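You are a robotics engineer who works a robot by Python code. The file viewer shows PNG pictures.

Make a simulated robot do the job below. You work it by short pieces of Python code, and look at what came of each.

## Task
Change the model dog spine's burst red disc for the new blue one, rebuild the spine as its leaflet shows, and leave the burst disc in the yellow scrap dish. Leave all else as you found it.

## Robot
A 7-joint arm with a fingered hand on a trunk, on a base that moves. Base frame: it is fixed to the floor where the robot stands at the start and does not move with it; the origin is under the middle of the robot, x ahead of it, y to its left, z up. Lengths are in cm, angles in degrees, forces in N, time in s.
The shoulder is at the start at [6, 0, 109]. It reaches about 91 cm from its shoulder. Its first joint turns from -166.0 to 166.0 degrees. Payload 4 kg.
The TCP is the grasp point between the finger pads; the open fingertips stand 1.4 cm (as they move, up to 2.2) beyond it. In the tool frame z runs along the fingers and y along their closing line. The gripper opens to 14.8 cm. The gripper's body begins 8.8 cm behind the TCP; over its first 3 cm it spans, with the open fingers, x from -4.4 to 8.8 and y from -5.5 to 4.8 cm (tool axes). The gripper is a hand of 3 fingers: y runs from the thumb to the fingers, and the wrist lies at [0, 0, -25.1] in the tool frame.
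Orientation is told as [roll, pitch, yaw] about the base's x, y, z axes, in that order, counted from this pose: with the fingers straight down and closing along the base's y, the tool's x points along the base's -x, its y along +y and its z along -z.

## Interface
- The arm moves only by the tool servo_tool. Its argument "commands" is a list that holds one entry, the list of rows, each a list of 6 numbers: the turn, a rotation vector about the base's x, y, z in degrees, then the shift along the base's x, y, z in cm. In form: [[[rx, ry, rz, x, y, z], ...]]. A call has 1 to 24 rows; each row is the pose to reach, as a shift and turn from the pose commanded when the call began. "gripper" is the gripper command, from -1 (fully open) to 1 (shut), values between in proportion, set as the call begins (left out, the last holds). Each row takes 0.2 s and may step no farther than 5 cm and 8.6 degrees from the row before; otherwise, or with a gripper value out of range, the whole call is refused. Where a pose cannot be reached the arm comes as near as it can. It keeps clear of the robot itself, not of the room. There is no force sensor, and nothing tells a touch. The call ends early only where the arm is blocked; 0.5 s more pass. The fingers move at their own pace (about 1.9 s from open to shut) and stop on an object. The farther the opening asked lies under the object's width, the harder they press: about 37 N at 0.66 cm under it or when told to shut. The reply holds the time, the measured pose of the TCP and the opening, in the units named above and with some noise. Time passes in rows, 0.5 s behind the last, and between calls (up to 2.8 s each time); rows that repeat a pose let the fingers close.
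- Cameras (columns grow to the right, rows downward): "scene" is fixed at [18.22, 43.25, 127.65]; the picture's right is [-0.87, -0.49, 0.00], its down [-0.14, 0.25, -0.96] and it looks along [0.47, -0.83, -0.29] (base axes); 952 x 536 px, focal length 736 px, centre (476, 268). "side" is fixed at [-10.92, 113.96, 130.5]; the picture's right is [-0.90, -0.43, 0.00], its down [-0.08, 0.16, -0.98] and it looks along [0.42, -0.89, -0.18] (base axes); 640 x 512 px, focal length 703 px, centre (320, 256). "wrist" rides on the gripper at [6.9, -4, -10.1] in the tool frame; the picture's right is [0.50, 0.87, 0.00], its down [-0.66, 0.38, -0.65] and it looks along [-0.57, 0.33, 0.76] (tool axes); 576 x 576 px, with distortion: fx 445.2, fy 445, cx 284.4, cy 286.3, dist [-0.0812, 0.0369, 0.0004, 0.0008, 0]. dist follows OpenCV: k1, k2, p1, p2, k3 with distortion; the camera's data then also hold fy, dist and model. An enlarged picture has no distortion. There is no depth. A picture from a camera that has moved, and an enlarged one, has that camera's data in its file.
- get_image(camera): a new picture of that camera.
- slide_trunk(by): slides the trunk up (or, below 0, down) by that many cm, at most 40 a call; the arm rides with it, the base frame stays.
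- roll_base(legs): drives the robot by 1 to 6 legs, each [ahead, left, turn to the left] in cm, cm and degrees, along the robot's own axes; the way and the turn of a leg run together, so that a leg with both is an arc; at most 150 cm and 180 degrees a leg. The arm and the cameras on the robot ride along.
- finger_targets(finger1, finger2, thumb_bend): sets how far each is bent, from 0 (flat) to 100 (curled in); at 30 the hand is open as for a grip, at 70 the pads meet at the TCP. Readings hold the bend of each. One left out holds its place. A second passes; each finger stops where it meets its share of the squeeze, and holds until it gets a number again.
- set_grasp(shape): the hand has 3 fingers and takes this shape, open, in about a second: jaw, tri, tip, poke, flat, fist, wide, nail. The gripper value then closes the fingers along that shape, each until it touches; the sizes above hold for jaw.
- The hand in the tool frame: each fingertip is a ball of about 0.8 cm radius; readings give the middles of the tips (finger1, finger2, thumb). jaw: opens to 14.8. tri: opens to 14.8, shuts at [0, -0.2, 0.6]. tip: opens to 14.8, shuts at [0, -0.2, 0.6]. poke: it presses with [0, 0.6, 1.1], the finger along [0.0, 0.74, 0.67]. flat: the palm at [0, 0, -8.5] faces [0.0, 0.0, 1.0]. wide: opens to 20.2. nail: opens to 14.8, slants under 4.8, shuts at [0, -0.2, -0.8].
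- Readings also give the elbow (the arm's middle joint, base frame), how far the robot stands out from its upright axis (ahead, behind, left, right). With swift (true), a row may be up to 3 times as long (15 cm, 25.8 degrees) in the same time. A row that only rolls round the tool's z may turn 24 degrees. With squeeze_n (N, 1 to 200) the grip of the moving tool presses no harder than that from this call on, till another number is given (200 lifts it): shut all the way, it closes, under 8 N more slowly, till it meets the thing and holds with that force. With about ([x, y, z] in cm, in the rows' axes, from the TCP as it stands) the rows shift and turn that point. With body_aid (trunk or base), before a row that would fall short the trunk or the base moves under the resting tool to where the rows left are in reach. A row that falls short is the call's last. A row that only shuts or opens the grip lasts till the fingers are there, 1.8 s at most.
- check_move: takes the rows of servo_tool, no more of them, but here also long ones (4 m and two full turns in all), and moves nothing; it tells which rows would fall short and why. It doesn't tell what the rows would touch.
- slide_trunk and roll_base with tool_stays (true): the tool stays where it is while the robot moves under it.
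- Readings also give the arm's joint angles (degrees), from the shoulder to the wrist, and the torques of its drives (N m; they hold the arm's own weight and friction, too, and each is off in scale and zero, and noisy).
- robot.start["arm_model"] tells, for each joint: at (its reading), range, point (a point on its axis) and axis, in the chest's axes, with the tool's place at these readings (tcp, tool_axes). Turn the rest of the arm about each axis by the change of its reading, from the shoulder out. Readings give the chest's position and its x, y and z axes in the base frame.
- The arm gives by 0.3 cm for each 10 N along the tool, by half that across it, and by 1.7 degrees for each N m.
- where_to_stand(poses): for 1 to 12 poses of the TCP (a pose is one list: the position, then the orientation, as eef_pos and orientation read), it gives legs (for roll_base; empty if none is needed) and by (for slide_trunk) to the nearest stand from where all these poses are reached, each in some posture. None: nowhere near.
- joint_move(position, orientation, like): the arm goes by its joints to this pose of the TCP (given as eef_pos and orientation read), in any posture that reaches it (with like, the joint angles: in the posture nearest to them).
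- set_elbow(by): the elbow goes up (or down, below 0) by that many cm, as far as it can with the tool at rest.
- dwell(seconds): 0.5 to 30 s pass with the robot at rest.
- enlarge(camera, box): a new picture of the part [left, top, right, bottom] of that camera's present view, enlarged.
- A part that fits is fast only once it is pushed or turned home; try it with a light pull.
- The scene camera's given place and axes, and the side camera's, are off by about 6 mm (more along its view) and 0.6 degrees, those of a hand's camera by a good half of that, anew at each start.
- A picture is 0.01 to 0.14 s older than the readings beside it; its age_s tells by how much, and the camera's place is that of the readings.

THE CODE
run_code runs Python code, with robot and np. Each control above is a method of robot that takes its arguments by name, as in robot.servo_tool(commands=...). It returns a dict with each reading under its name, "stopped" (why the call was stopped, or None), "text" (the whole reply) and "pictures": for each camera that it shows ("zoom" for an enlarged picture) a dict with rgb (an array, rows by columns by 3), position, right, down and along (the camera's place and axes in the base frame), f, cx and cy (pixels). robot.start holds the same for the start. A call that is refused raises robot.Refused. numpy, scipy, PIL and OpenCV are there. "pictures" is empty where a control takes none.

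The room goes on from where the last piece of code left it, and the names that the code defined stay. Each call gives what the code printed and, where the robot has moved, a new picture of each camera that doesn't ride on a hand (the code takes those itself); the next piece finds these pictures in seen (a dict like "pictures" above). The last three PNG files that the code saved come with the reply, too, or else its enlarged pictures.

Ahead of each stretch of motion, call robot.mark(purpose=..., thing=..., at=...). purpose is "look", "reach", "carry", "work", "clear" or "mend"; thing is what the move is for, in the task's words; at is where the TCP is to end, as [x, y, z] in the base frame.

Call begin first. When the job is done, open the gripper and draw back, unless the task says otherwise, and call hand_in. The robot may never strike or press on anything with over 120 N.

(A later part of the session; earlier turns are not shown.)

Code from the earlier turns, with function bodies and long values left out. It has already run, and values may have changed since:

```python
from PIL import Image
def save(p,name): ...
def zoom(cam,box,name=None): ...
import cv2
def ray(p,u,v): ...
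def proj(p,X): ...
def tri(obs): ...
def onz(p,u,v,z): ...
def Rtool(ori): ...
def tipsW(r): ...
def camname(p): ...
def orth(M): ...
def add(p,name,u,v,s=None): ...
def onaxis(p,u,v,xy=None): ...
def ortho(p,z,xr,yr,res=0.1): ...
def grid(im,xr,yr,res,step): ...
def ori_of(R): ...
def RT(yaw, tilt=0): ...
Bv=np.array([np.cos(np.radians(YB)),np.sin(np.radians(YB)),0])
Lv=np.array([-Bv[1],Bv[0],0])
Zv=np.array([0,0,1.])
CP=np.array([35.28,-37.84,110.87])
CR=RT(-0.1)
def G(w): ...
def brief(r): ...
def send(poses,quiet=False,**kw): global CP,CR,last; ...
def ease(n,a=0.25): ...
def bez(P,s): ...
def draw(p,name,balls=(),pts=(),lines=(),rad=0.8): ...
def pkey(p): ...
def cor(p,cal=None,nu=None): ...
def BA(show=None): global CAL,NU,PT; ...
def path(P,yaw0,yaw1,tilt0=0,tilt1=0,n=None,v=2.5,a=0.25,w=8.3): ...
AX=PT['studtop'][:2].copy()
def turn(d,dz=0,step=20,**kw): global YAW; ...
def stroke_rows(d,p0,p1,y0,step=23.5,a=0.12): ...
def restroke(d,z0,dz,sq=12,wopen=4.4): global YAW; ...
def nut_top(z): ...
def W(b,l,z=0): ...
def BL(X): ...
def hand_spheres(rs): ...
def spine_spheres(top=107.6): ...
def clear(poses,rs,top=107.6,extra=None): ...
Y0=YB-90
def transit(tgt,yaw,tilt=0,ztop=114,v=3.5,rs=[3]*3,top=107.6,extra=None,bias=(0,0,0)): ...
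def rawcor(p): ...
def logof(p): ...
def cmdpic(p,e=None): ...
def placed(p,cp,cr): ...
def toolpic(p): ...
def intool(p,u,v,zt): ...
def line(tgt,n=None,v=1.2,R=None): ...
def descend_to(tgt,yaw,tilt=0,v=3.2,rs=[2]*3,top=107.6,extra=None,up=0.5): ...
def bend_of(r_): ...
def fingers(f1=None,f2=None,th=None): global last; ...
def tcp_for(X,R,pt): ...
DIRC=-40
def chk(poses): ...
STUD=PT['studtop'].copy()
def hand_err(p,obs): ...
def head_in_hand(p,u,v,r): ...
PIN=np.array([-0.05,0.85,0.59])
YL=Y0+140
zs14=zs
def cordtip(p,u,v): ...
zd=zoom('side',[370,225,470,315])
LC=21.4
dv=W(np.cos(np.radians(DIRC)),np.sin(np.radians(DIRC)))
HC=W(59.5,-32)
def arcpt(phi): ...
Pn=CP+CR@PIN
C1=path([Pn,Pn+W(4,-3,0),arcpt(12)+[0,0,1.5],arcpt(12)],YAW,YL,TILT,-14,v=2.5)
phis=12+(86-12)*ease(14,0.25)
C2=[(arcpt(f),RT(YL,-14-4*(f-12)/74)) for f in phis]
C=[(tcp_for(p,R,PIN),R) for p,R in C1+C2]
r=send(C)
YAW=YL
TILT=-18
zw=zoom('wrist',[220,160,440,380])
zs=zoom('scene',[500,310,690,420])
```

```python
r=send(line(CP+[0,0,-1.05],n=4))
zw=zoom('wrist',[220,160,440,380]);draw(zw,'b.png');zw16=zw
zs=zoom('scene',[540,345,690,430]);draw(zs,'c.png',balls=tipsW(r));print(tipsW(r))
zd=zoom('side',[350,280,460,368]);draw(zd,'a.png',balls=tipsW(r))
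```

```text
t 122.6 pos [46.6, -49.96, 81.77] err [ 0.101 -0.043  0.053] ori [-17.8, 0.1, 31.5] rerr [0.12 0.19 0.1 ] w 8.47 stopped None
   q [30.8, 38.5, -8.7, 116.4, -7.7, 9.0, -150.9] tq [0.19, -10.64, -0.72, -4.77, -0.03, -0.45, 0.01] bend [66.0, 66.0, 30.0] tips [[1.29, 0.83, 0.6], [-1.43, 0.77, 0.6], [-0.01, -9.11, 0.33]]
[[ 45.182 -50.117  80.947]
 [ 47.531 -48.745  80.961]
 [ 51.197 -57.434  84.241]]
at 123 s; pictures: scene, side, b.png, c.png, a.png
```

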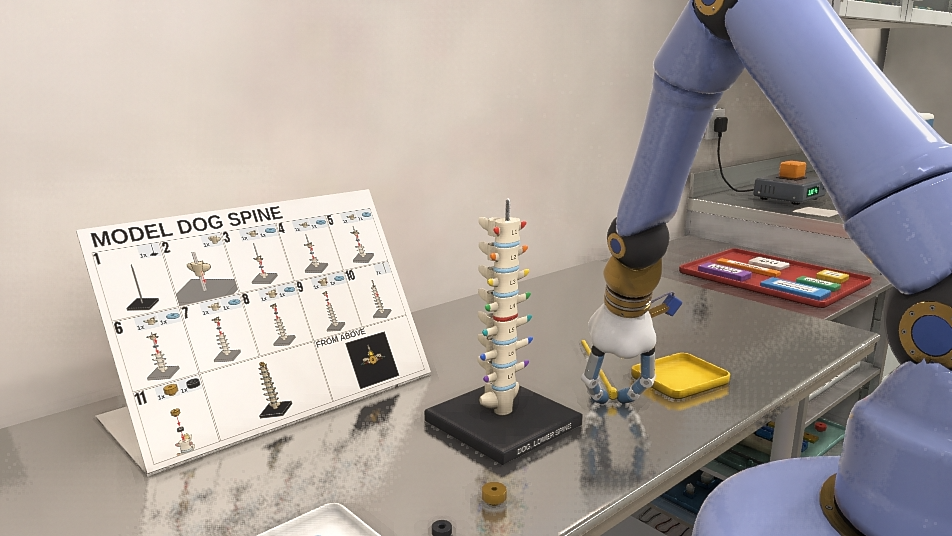

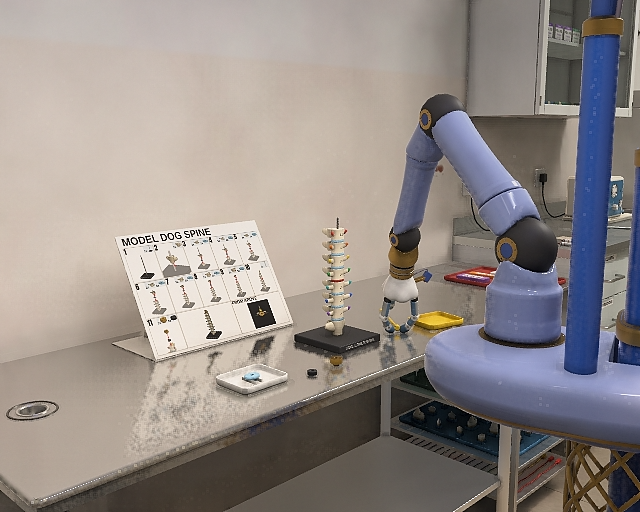

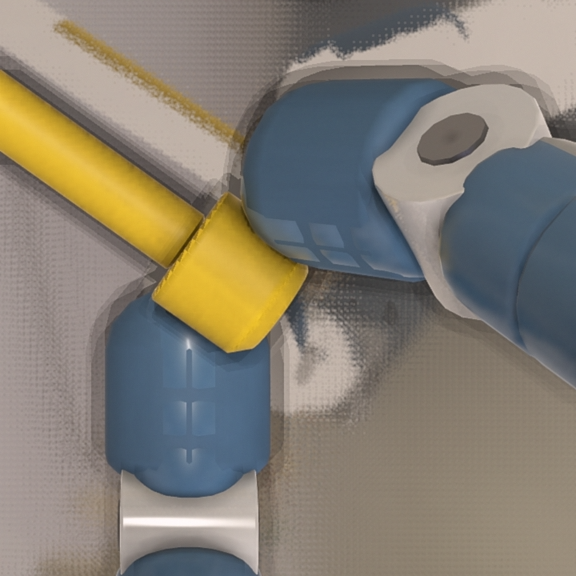

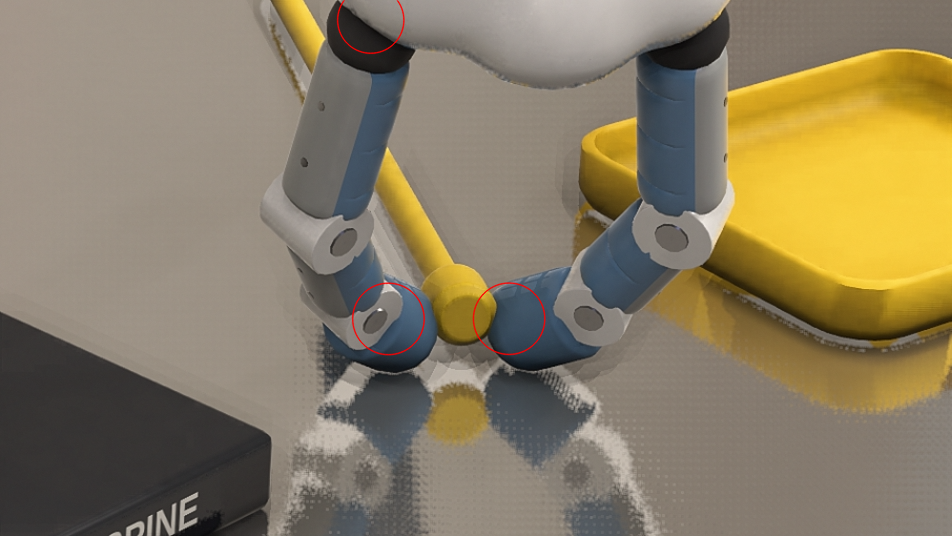

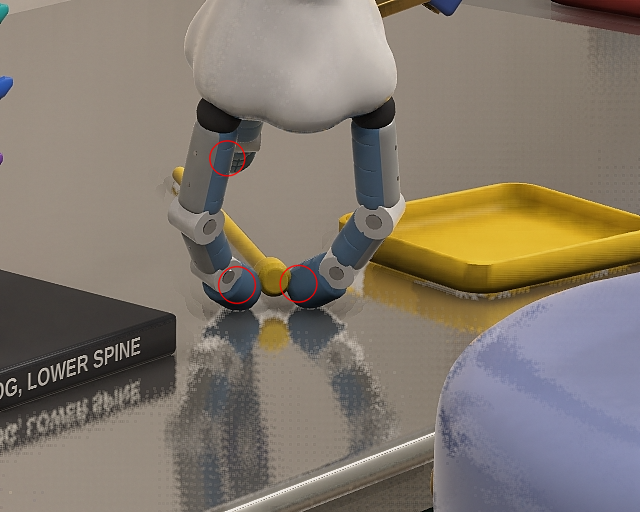

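```python
r=send(line(CP+[0,0,-0.25],n=2))
zs=zoom('scene',[540,345,690,430]);draw(zs,'c.png',balls=tipsW(r));print(tipsW(r))
```

```text
t 123.5 pos [46.58, -50.02, 81.66] err [ 0.081 -0.103  0.193] ori [-17.8, 0.1, 31.5] rerr [0.12 0.19 0.1 ] w 8.42 stopped None
   q [30.9, 38.6, -8.6, 116.3, -7.7, 8.9, -150.8] tq [0.4, -9.46, -1.29, -3.77, -0.05, -0.04, -0.01] bend [66.0, 67.0, 30.0] tips [[1.43, 0.7, 0.65], [-1.3, 0.68, 0.69], [-0.01, -9.11, 0.33]]
[[ 45.115 -50.369  80.83 ]
 [ 47.459 -48.969  80.793]
 [ 51.177 -57.494  84.131]]
at 123 s; pictures: scene, side, c.png
```

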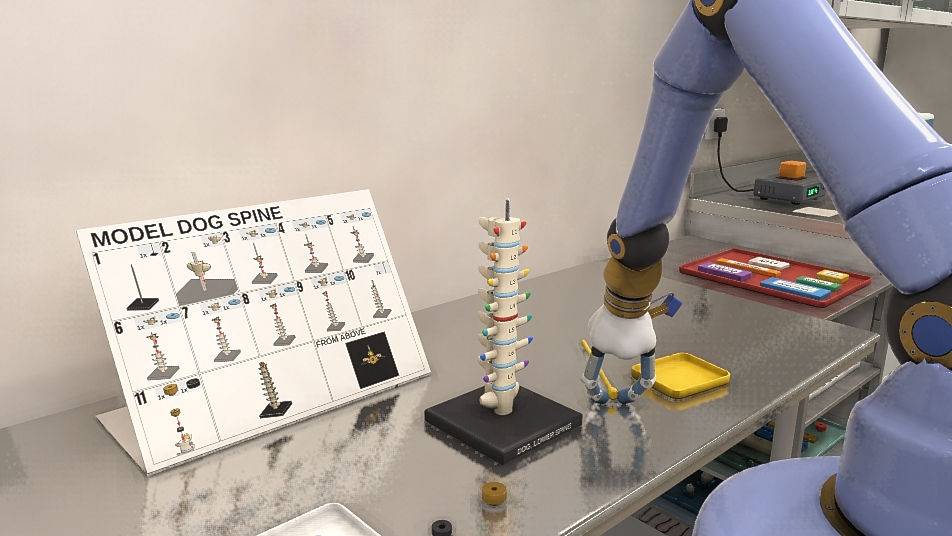

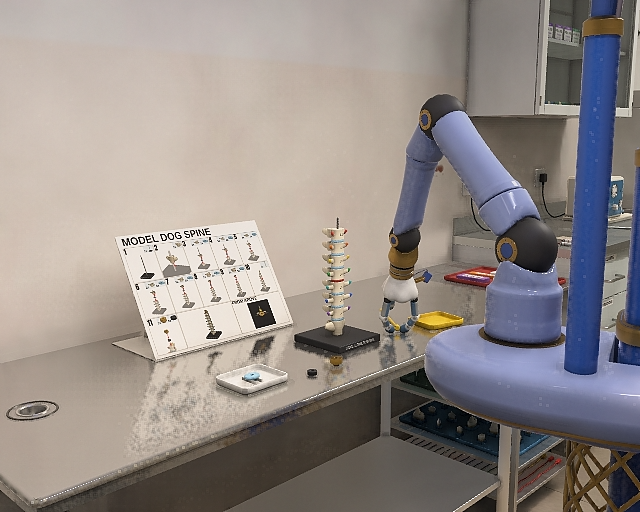

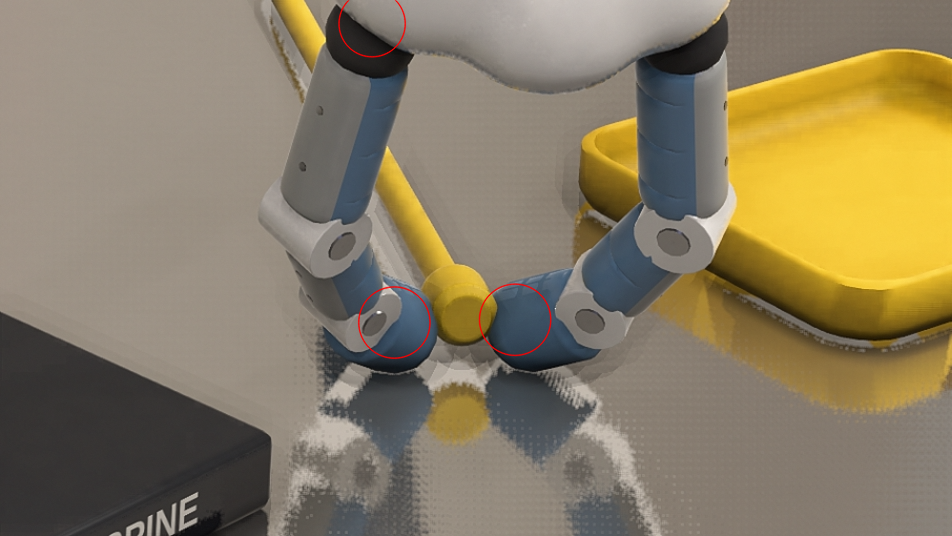

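```python
robot.mark(purpose='clear',thing='yellow cord of the spine',at=list(CP+[0,0,0.3]))
r=send(line(CP+[0,0,0.3],n=2))
r=fingers(60,60)
CORDPOSE=(CP.copy(),CR.copy())
zw=zoom('wrist',[220,160,440,380]);draw(zw,'b.png');zw17=zw
zs=zoom('scene',[540,325,690,410]);draw(zs,'c.png');zs17=zs
```

```text
t 124.2 pos [46.69, -49.98, 81.77] err [ 0.191 -0.063  0.003] ori [-17.8, 0.1, 31.5] rerr [0.12 0.19 0.1 ] w 8.51 stopped None
   q [30.7, 38.4, -8.7, 116.3, -7.8, 9.1, -150.7] tq [0.29, -10.68, -0.78, -4.08, -0.03, 0.03, 0.01] bend [66.0, 66.0, 30.0] tips [[1.4, 0.79, 0.74], [-1.3, 0.68, 0.69], [-0.01, -9.11, 0.33]]
t 125.5 pos [46.7, -49.98, 81.75] err [ 0.201 -0.063 -0.017] ori [-17.8, 0.1, 31.5] rerr [0.12 0.19 0.1 ] w 8.78 stopped None
   q [30.8, 38.5, -8.7, 116.3, -7.8, 9.1, -150.7] tq [-0.18, -10.9, -1.14, -4.17, -0.03, -0.05, -0.01] bend [62.0, 62.0, 30.0] tips [[1.99, 1.0, 0.58], [-1.99, 1.13, 0.47], [-0.01, -9.11, 0.33]]
at 125 s; pictures: scene, side, b.png, c.png
```

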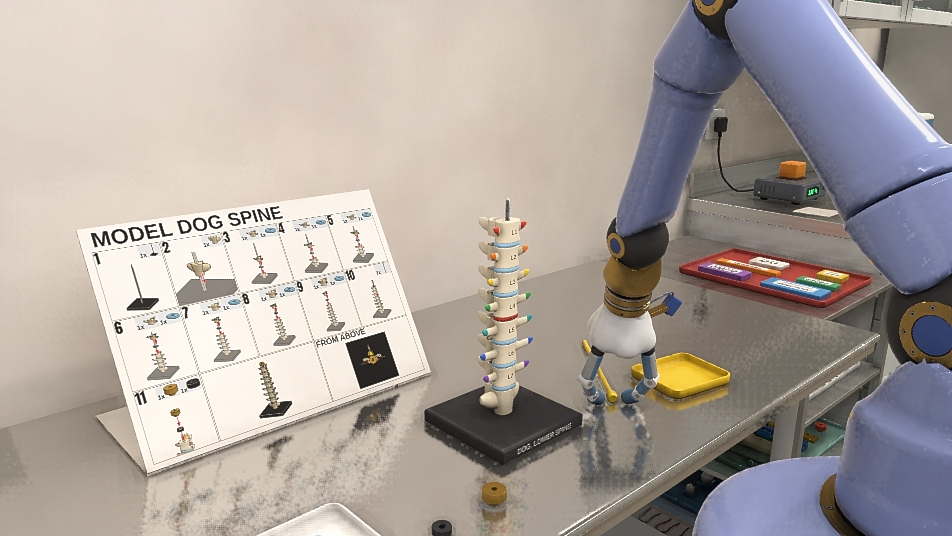

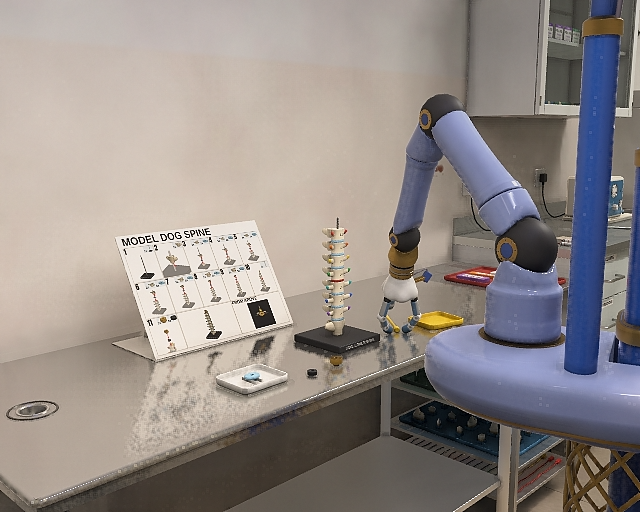

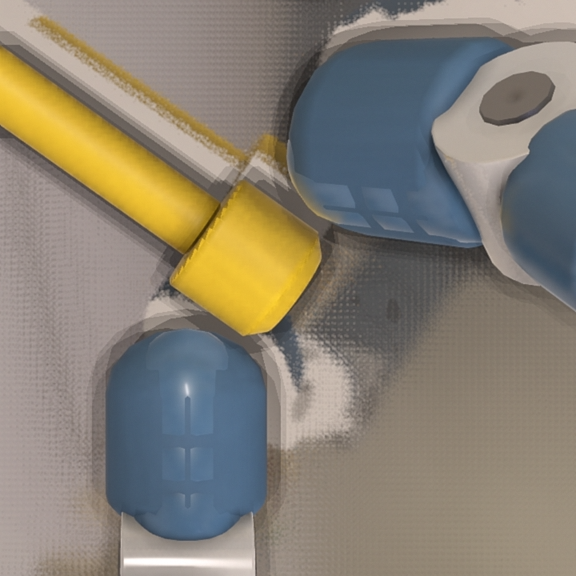

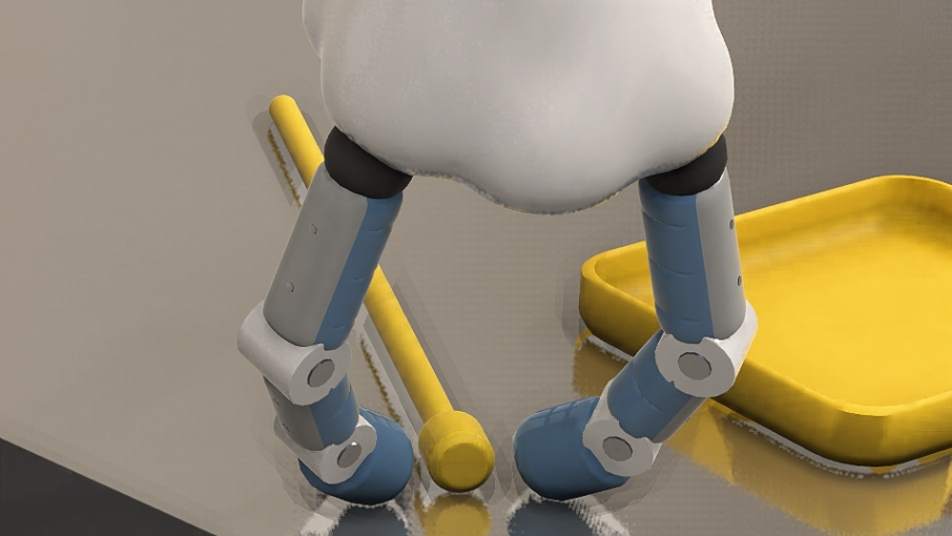

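```python
robot.mark(purpose='clear',thing='yellow cord of the spine',at=list(CP+[0,0,6]))
r=send(line(CP+[0,0,6],v=2.0),squeeze_n=200)
r=robot.set_grasp(shape='jaw');last=r;brief(r)
zs=zoom('scene',[540,325,690,410]);draw(zs,'a.png')
robot.mark(purpose='reach',thing='vertebra L1',at=[AX[0],AX[1],106.9])
tg=np.r_[AX+[0,0.3],111.5]
ps=path([CP,CP+[0,0,14],CP*[1,1,0]+[0,0,121],tg+[0,0,9],tg],YAW,Y0,TILT,0,v=4.0)
clear(ps,[5.5]*3);print(len(ps));chk(ps)
```

```text
t 126.8 pos [46.58, -49.94, 87.79] err [ 0.081 -0.023  0.023] ori [-18.0, 0.1, 31.5] rerr [-0.05  0.09  0.1 ] w 8.79 stopped None
   q [31.8, 29.8, -7.5, 116.5, -8.9, 17.2, -151.1] tq [0.41, -9.91, -0.38, -5.73, 0.03, -0.29, -0.07] bend [60.0, 60.0, 30.0] tips [[2.28, 1.32, 0.59], [-2.35, 1.3, 0.58], [-0.01, -8.63, 0.46]]
t 127.7 pos [46.57, -49.94, 87.76] err [ 0.071 -0.023 -0.007] ori [-18.0, 0.1, 31.5] rerr [-0.05  0.09  0.1 ] w 14.25 stopped None
   q [31.8, 29.9, -7.5, 116.5, -8.9, 17.3, -151.1] tq [0.02, -10.24, -0.7, -5.43, -0.05, -0.37, -0.06] bend [31.0, 31.0, 32.0] tips [[6.93, 3.98, 0.62], [-6.89, 4.02, 0.66], [0.03, -8.29, 0.57]]
clear spine [4.5 4.  4.1 4.6 5.2 5.8 6.5 7.1 7.8 8.2 7.  6.1 5.5 5.3 5.1 5.  4.6 4.2 4.1] min over table 6.29
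19
every row is in reach
fingertips at the last pose, as now bent (base frame): [[62.9, -30.9, 110.8], [58.5, -44.0, 110.8], [49.1, -33.6, 110.9]]
at 128 s; pictures: scene, side, a.png
```

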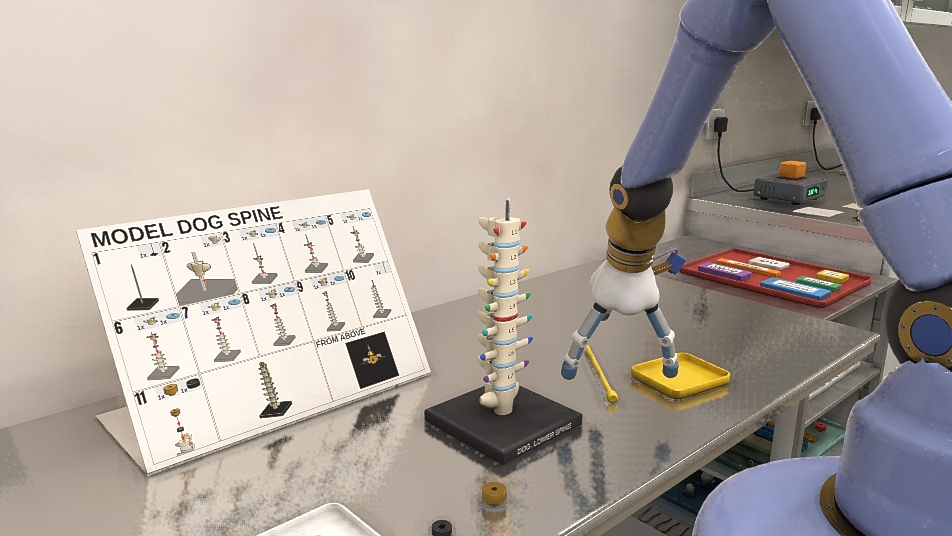

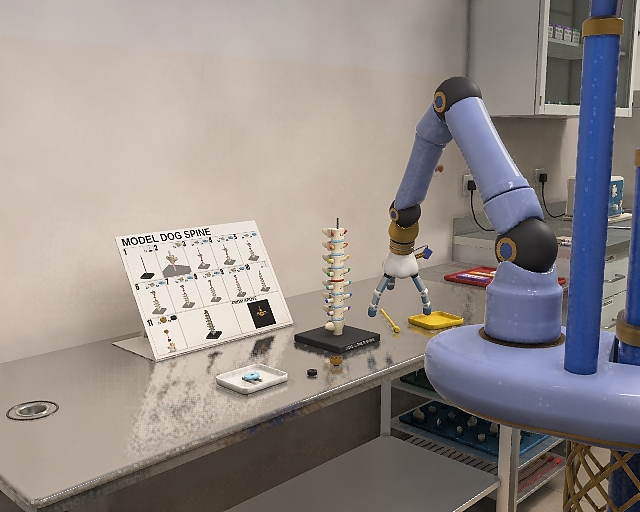

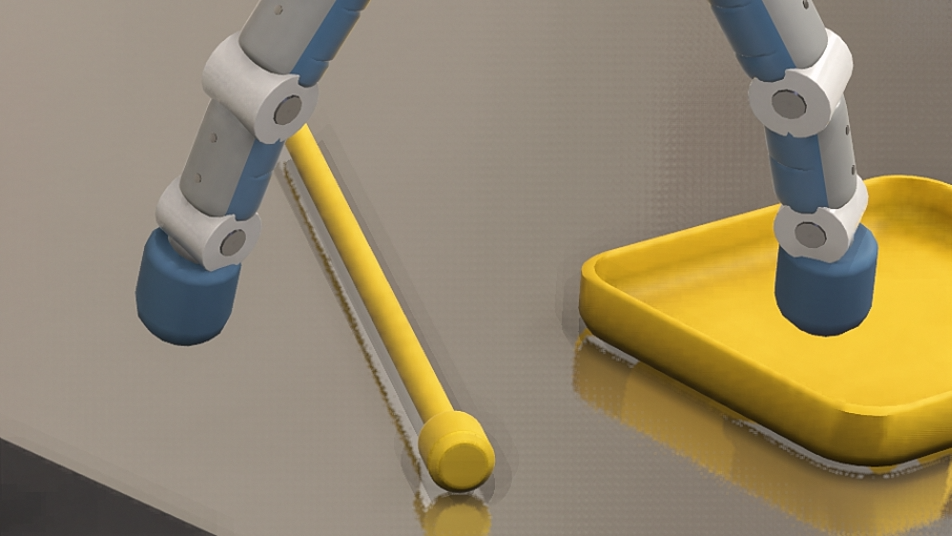

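```python
r=send(ps,gripper=G(6.0));YAW=Y0;TILT=0
zw=zoom('wrist',[150,80,430,360]);draw(zw,'b.png',pts=[STUD]);zw18=zw
zs=zoom('scene',[420,160,580,250]);draw(zs,'c.png',balls=tipsW(r),pts=[STUD])
```

```text
t 131.9 pos [56.97, -36.07, 111.48] err [ 0.143  0.09  -0.02 ] ori [-0.1, -0.2, -108.7] rerr [-0.16  0.16 -0.1 ] w 5.92 stopped None
   q [1.3, 27.1, -30.0, 74.4, 13.1, 81.9, -11.7] tq [-0.03, -10.44, -1.58, -7.16, -0.08, 0.01, -0.04] bend [54.0, 54.0, 54.0] tips [[3.17, 1.96, 0.55], [-3.28, 1.92, 0.6], [-0.05, -3.8, 0.63]]
at 132 s; pictures: scene, side, b.png, c.png
```

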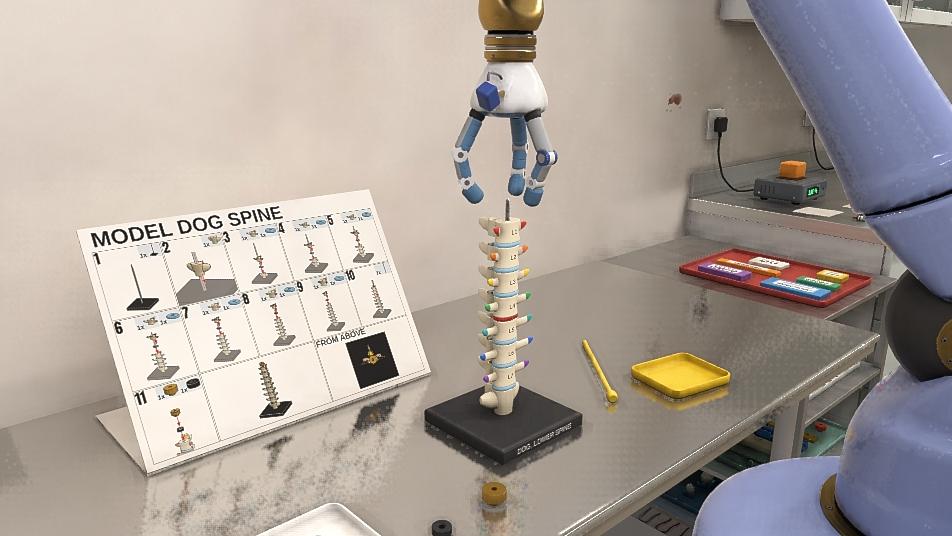

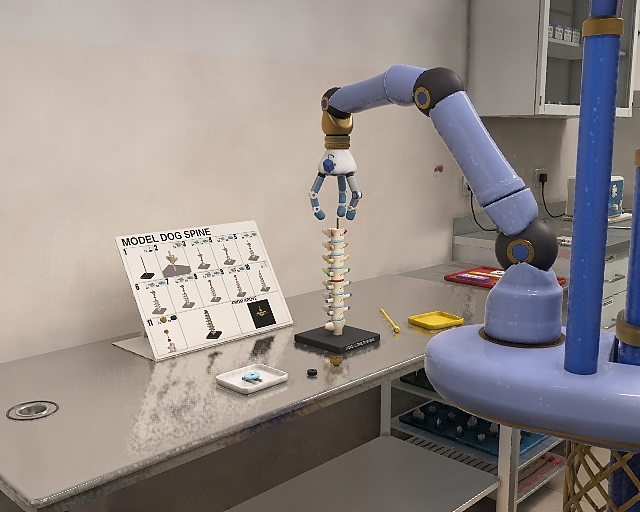

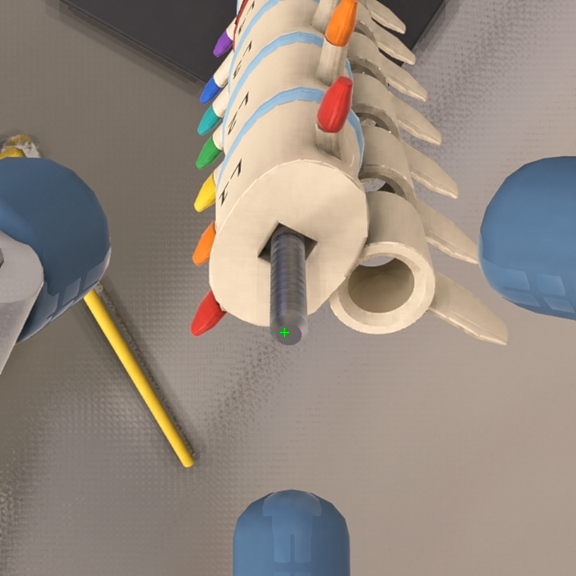

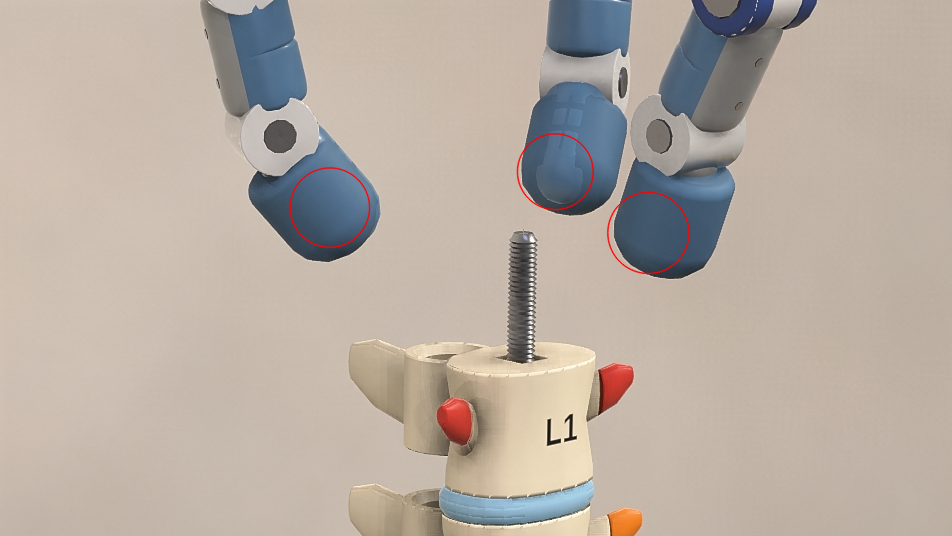

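```python
s=intool(zw18,289,333,1.3);print('stud in tool',s,CR@s)
E=hand_err(zw18,[(STUD,289,333)]);print(E)
def topview(p,q,z,c=None,half=5,res=0.0125,name='a.png'):
    c=BL(np.r_[AX,0]) if c is None else c
    g=np.arange(half,-half,-res);Lg,Bg=np.meshgrid(g,g)
    P=(c[0]+Bg.ravel())[:,None]*Bv+(c[1]+Lg.ravel())[:,None]*Lv+z*Zv
    uv=proj(q,P).astype(np.float32).reshape(Bg.shape+(2,))
    im=cv2.remap(p['rgb'],uv[...,0],uv[...,1],cv2.INTER_CUBIC)
    for k in range(-half,half+1):
        t=int((half-k)/res);col=(0,200,0) if k else (255,0,0)
        im[t:t+1,::4]=col;im[::4,t:t+1]=col
    Image.fromarray(im).save(name)
topview(zw18,placed(zw18,CP+E,CR),107.6)
```

```text
stud in tool [ 0.054 -0.075  1.3  ] [-0.054  0.075 -1.3  ]
[ 0.053 -0.33   0.06 ]
at 132 s; pictures: a.png
```

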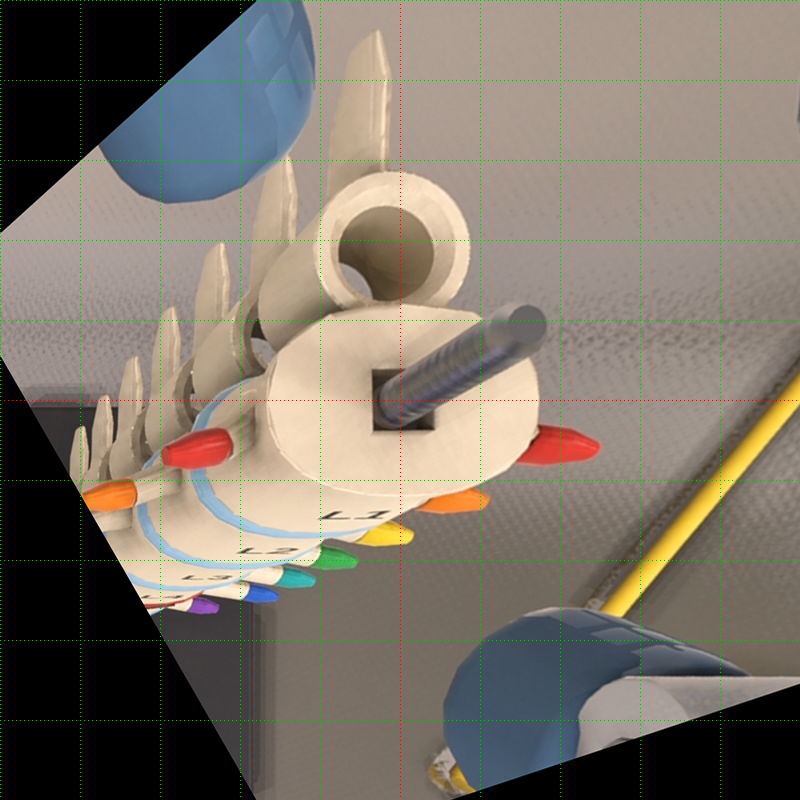

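```python
r=send(line(np.r_[AX,106.88]-E,v=1.3))
r=send([(CP.copy(),CR)],gripper=1,squeeze_n=10)
zw=zoom('wrist',[150,110,430,390]);draw(zw,'b.png');zw19=zw
zs=zoom('scene',[420,180,580,270]);draw(zs,'c.png',balls=tipsW(r))
```

```text
t 133.4 pos [56.95, -36.34, 106.89] err [ 0.176 -0.21   0.07 ] ori [-0.1, -0.2, -108.6] rerr [-0.16  0.16 -0.  ] w 5.92 stopped None
   q [1.1, 27.9, -29.2, 81.3, 13.5, 74.3, -12.6] tq [0.14, -10.8, -1.82, -6.89, 0.0, 0.03, -0.04] bend [54.0, 54.0, 54.0] tips [[3.17, 1.96, 0.55], [-3.28, 1.92, 0.6], [-0.05, -3.8, 0.63]]
t 135.5 pos [57.0, -36.29, 106.85] err [ 0.226 -0.16   0.03 ] ori [-0.1, -0.2, -108.6] rerr [-0.16  0.16 -0.  ] w 2.42 stopped None
   q [1.0, 27.9, -29.2, 81.3, 13.5, 74.2, -12.6] tq [0.76, -10.81, -2.38, -6.89, -0.36, 0.35, -0.04] bend [63.0, 63.0, 64.0] tips [[1.69, 1.0, 0.57], [-1.85, 1.11, 0.58], [-0.04, -1.76, 0.52]]
at 135 s; pictures: scene, side, b.png, c.png
```

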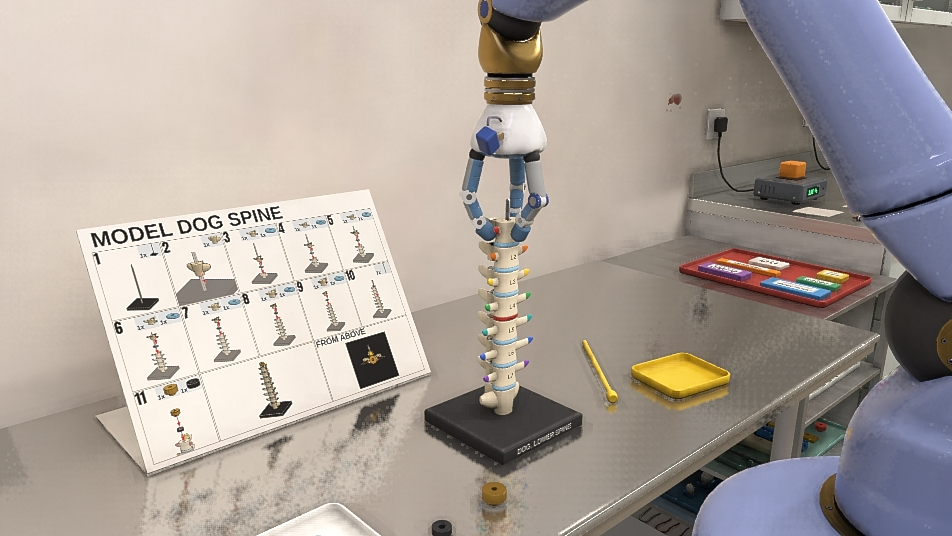

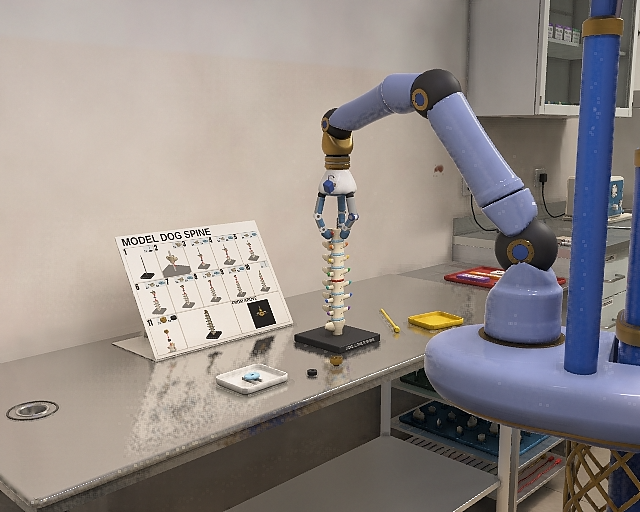

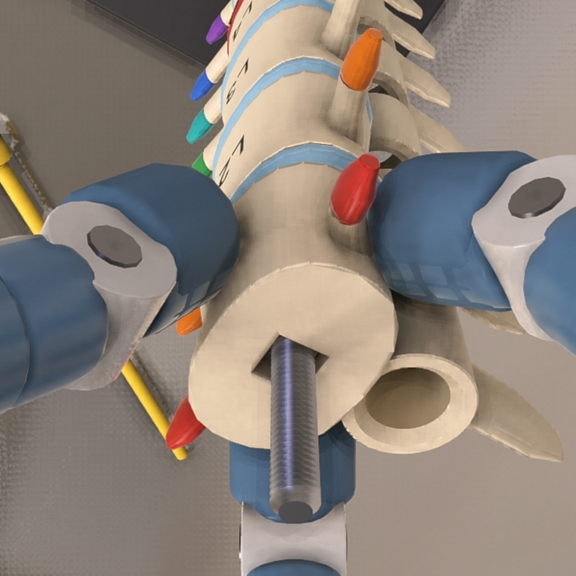

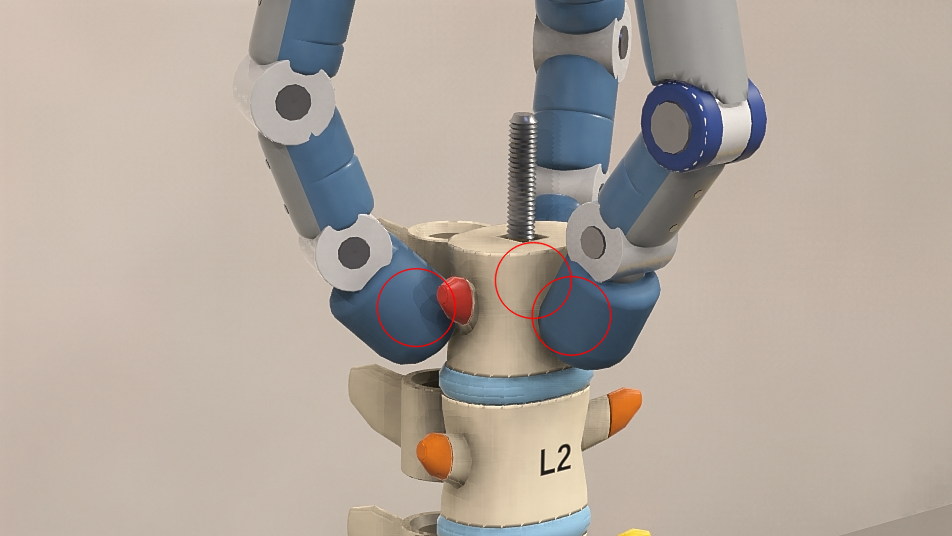

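```python
PARK={'L1':W(52.3,-22),'L2':W(52.3,-12)}
robot.mark(purpose='carry',thing='vertebra L1',at=list(PARK['L1']+[0,0,81.9]))
r=send(line(CP+[0,0,6.6],v=1.1))
zw=zoom('wrist',[150,110,430,390]);draw(zw,'b.png');zw20=zw
zs=zoom('scene',[420,155,600,256]);draw(zs,'c.png',balls=tipsW(r));zs20=zs
```

```text
t 137.4 pos [56.83, -36.17, 113.53] err [ 0.056 -0.04   0.11 ] ori [-0.1, -0.2, -108.6] rerr [-0.16  0.16 -0.  ] w 2.32 stopped None
   q [0.8, 26.9, -31.1, 71.3, 13.3, 85.3, -11.8] tq [0.45, -10.07, -1.61, -7.56, 0.06, 0.18, -0.03] bend [64.0, 63.0, 64.0] tips [[1.69, 1.0, 0.57], [-1.92, 1.14, 0.52], [-0.08, -1.77, 0.52]]
at 137 s; pictures: scene, side, b.png, c.png
```

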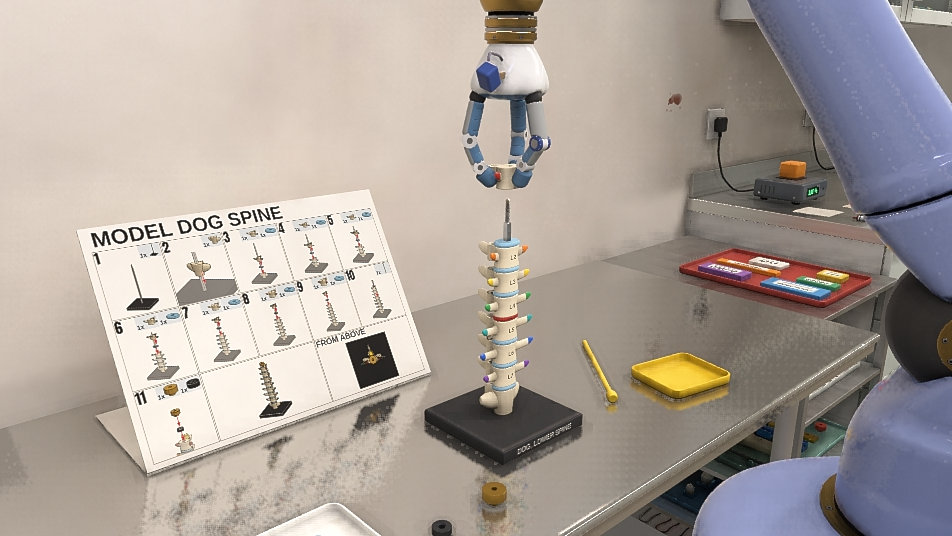

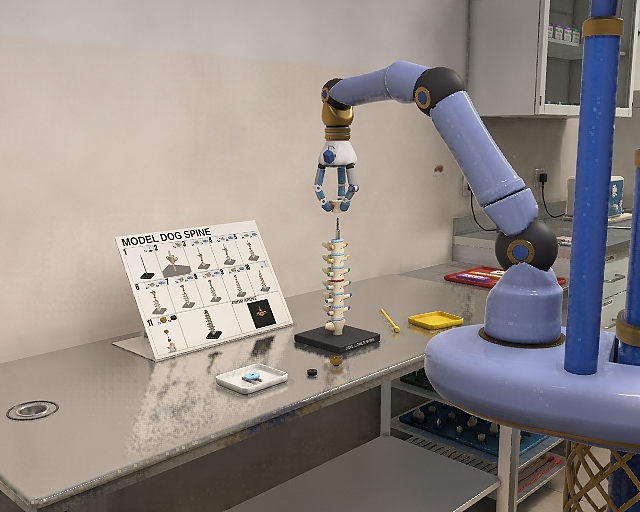

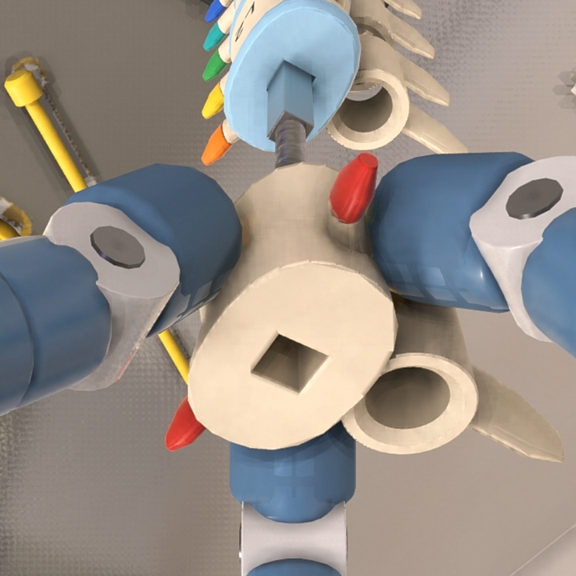

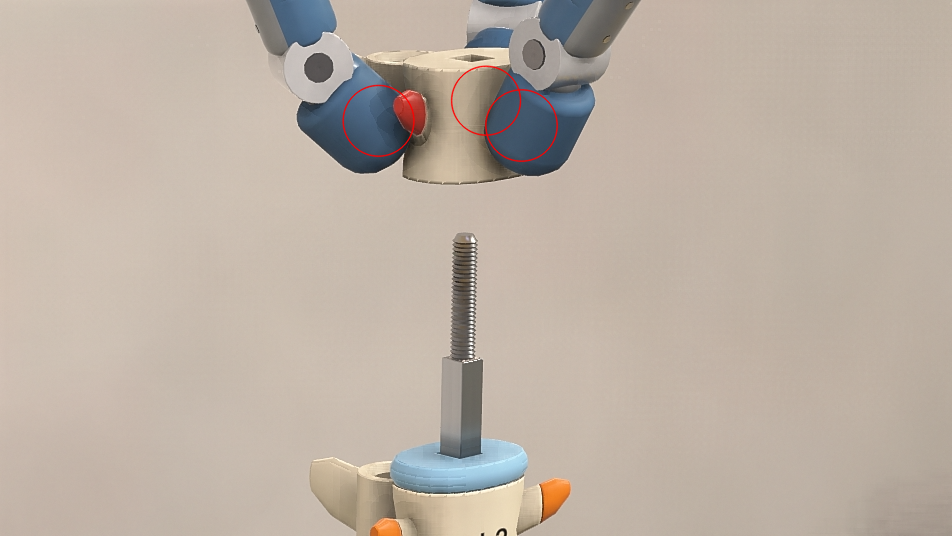

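```python
def vert_spheres(c,n=1):
    # held vertebra as spheres in the tool frame, c: tool point of its middle, for the present tool turn
    S=[[0,0,0,1.9],[2,0,0,1.3],[3.5,0,0.5,0.9],[4.4,0,0.8,0.5],[-0.5,2.5,0.5,0.6],[-0.5,-2.5,0.5,0.6],[-0.7,3.7,0.7,0.5],[-0.7,-3.7,0.7,0.5]]
    return np.array([np.r_[c+CR.T@W(*s[:3]),s[3]] for s in S])
HELD={'L1':zw20}
ps=descend_to(PARK['L1']+[0,0,82.3],Y0,v=3.0,top=104.4,extra=vert_spheres(np.array([0,0,0.6])),up=1.0);print(len(ps))
ps+= [(PARK['L1']+[0,0,z],CR) for z in(82.0,81.78)]
r=send(ps)
zw=zoom('wrist',[150,110,430,390]);draw(zw,'b.png')
zs=zoom('scene',[540,400,700,490]);draw(zs,'c.png')
```

```text
clear spine [0.8 1.1 1.6 2.2 3.1 3.8 4.6 5.4 6.4 6.  6.1 6.5 6.7 6.9 7.1 7.1 7.1 7.1 7.1 7.2 7.2 7.2] min over table -0.2
22
t 142.7 pos [42.67, -37.57, 82.03] err [ 0.119 -0.038  0.25 ] ori [-0.1, -0.2, -108.6] rerr [-0.16  0.16 -0.  ] w 2.33 stopped None
   q [13.0, 34.9, -20.7, 123.5, 27.1, 25.9, -36.5] tq [0.32, -9.37, -1.33, -3.77, 0.08, -0.05, -0.03] bend [64.0, 63.0, 64.0] tips [[1.69, 1.0, 0.57], [-1.92, 1.14, 0.52], [-0.08, -1.77, 0.52]]
at 143 s; pictures: scene, side, b.png, c.png
```

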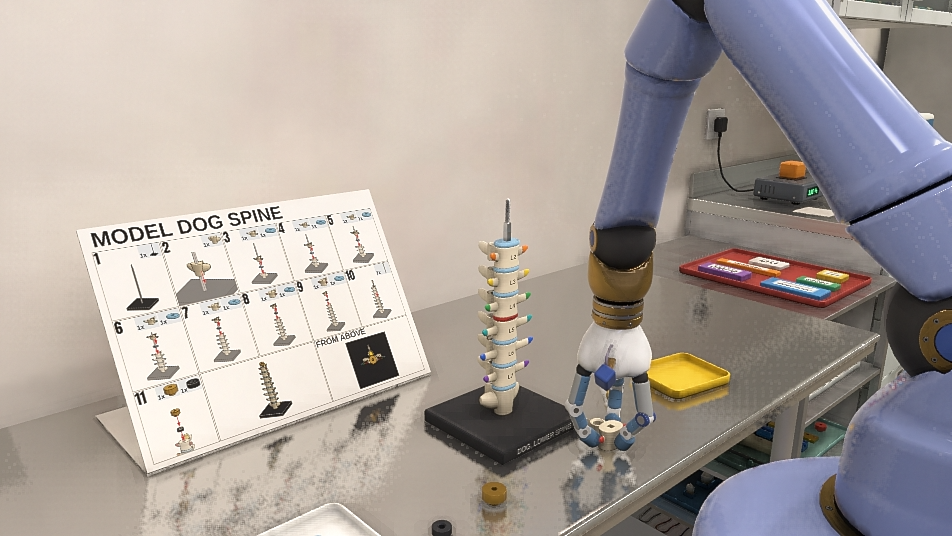

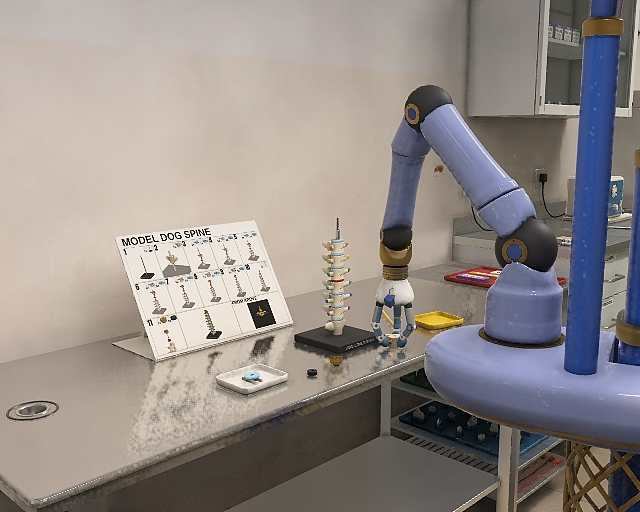

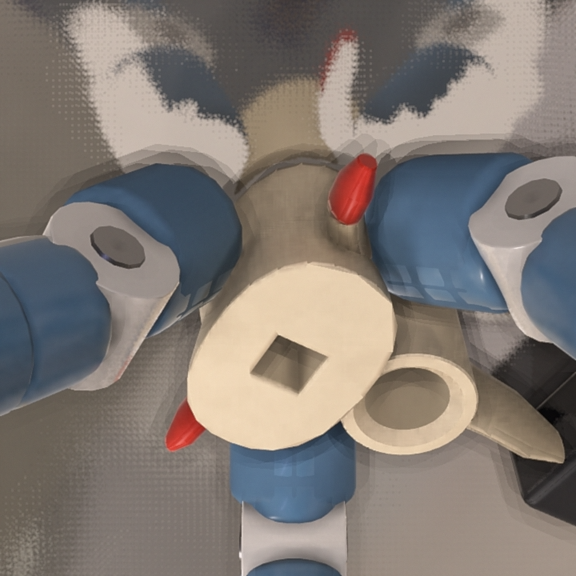

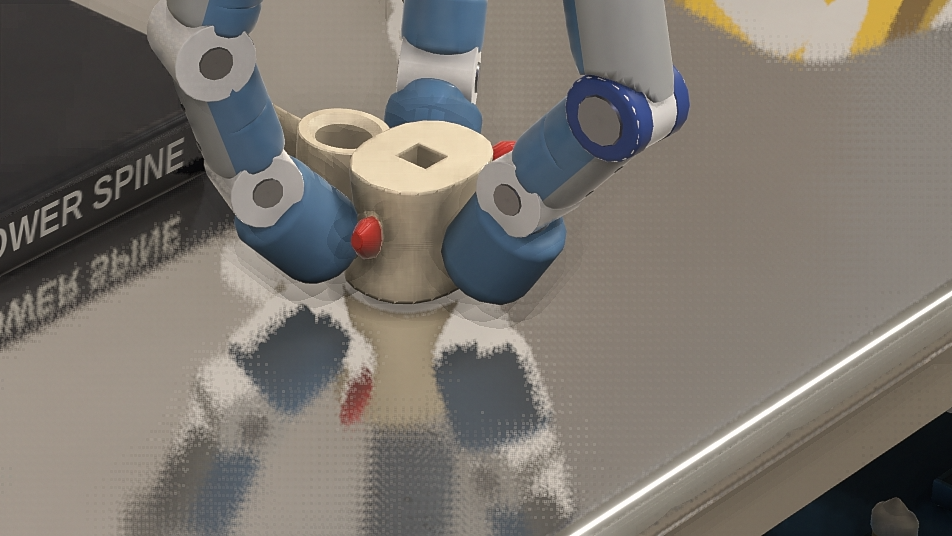

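```python
r=send([(CP+[0,0,-0.08],CR)])
robot.mark(purpose='clear',thing='vertebra L1',at=list(CP+[0,0,5]))
r=send([(CP.copy(),CR)],gripper=G(5.6))
PP={'L1':CP.copy()}
zw=zoom('wrist',[150,110,430,390]);draw(zw,'b.png');PARKPIC={'L1':zw}
zs=zoom('scene',[540,400,700,490]);draw(zs,'c.png')
```

```text
t 143.2 pos [42.75, -37.49, 81.84] err [0.199 0.042 0.14 ] ori [-0.1, -0.2, -108.6] rerr [-0.16  0.16 -0.  ] w 2.4 stopped None
   q [13.2, 35.1, -20.5, 123.4, 27.2, 25.7, -36.6] tq [0.09, -9.99, -1.52, -3.95, -0.01, 0.13, -0.03] bend [64.0, 63.0, 64.0] tips [[1.69, 1.0, 0.57], [-1.92, 1.14, 0.52], [0.03, -1.78, 0.5]]
t 144.6 pos [42.74, -37.5, 81.85] err [0.189 0.032 0.15 ] ori [-0.1, -0.2, -108.6] rerr [-0.16  0.16 -0.  ] w 5.6 stopped None
   q [13.2, 35.1, -20.5, 123.4, 27.2, 25.7, -36.6] tq [0.05, -9.98, -1.43, -3.88, -0.01, 0.09, -0.01] bend [55.0, 55.0, 55.0] tips [[3.03, 1.82, 0.58], [-3.08, 1.8, 0.64], [0.02, -3.56, 0.58]]
at 145 s; pictures: scene, side, b.png, c.png
```

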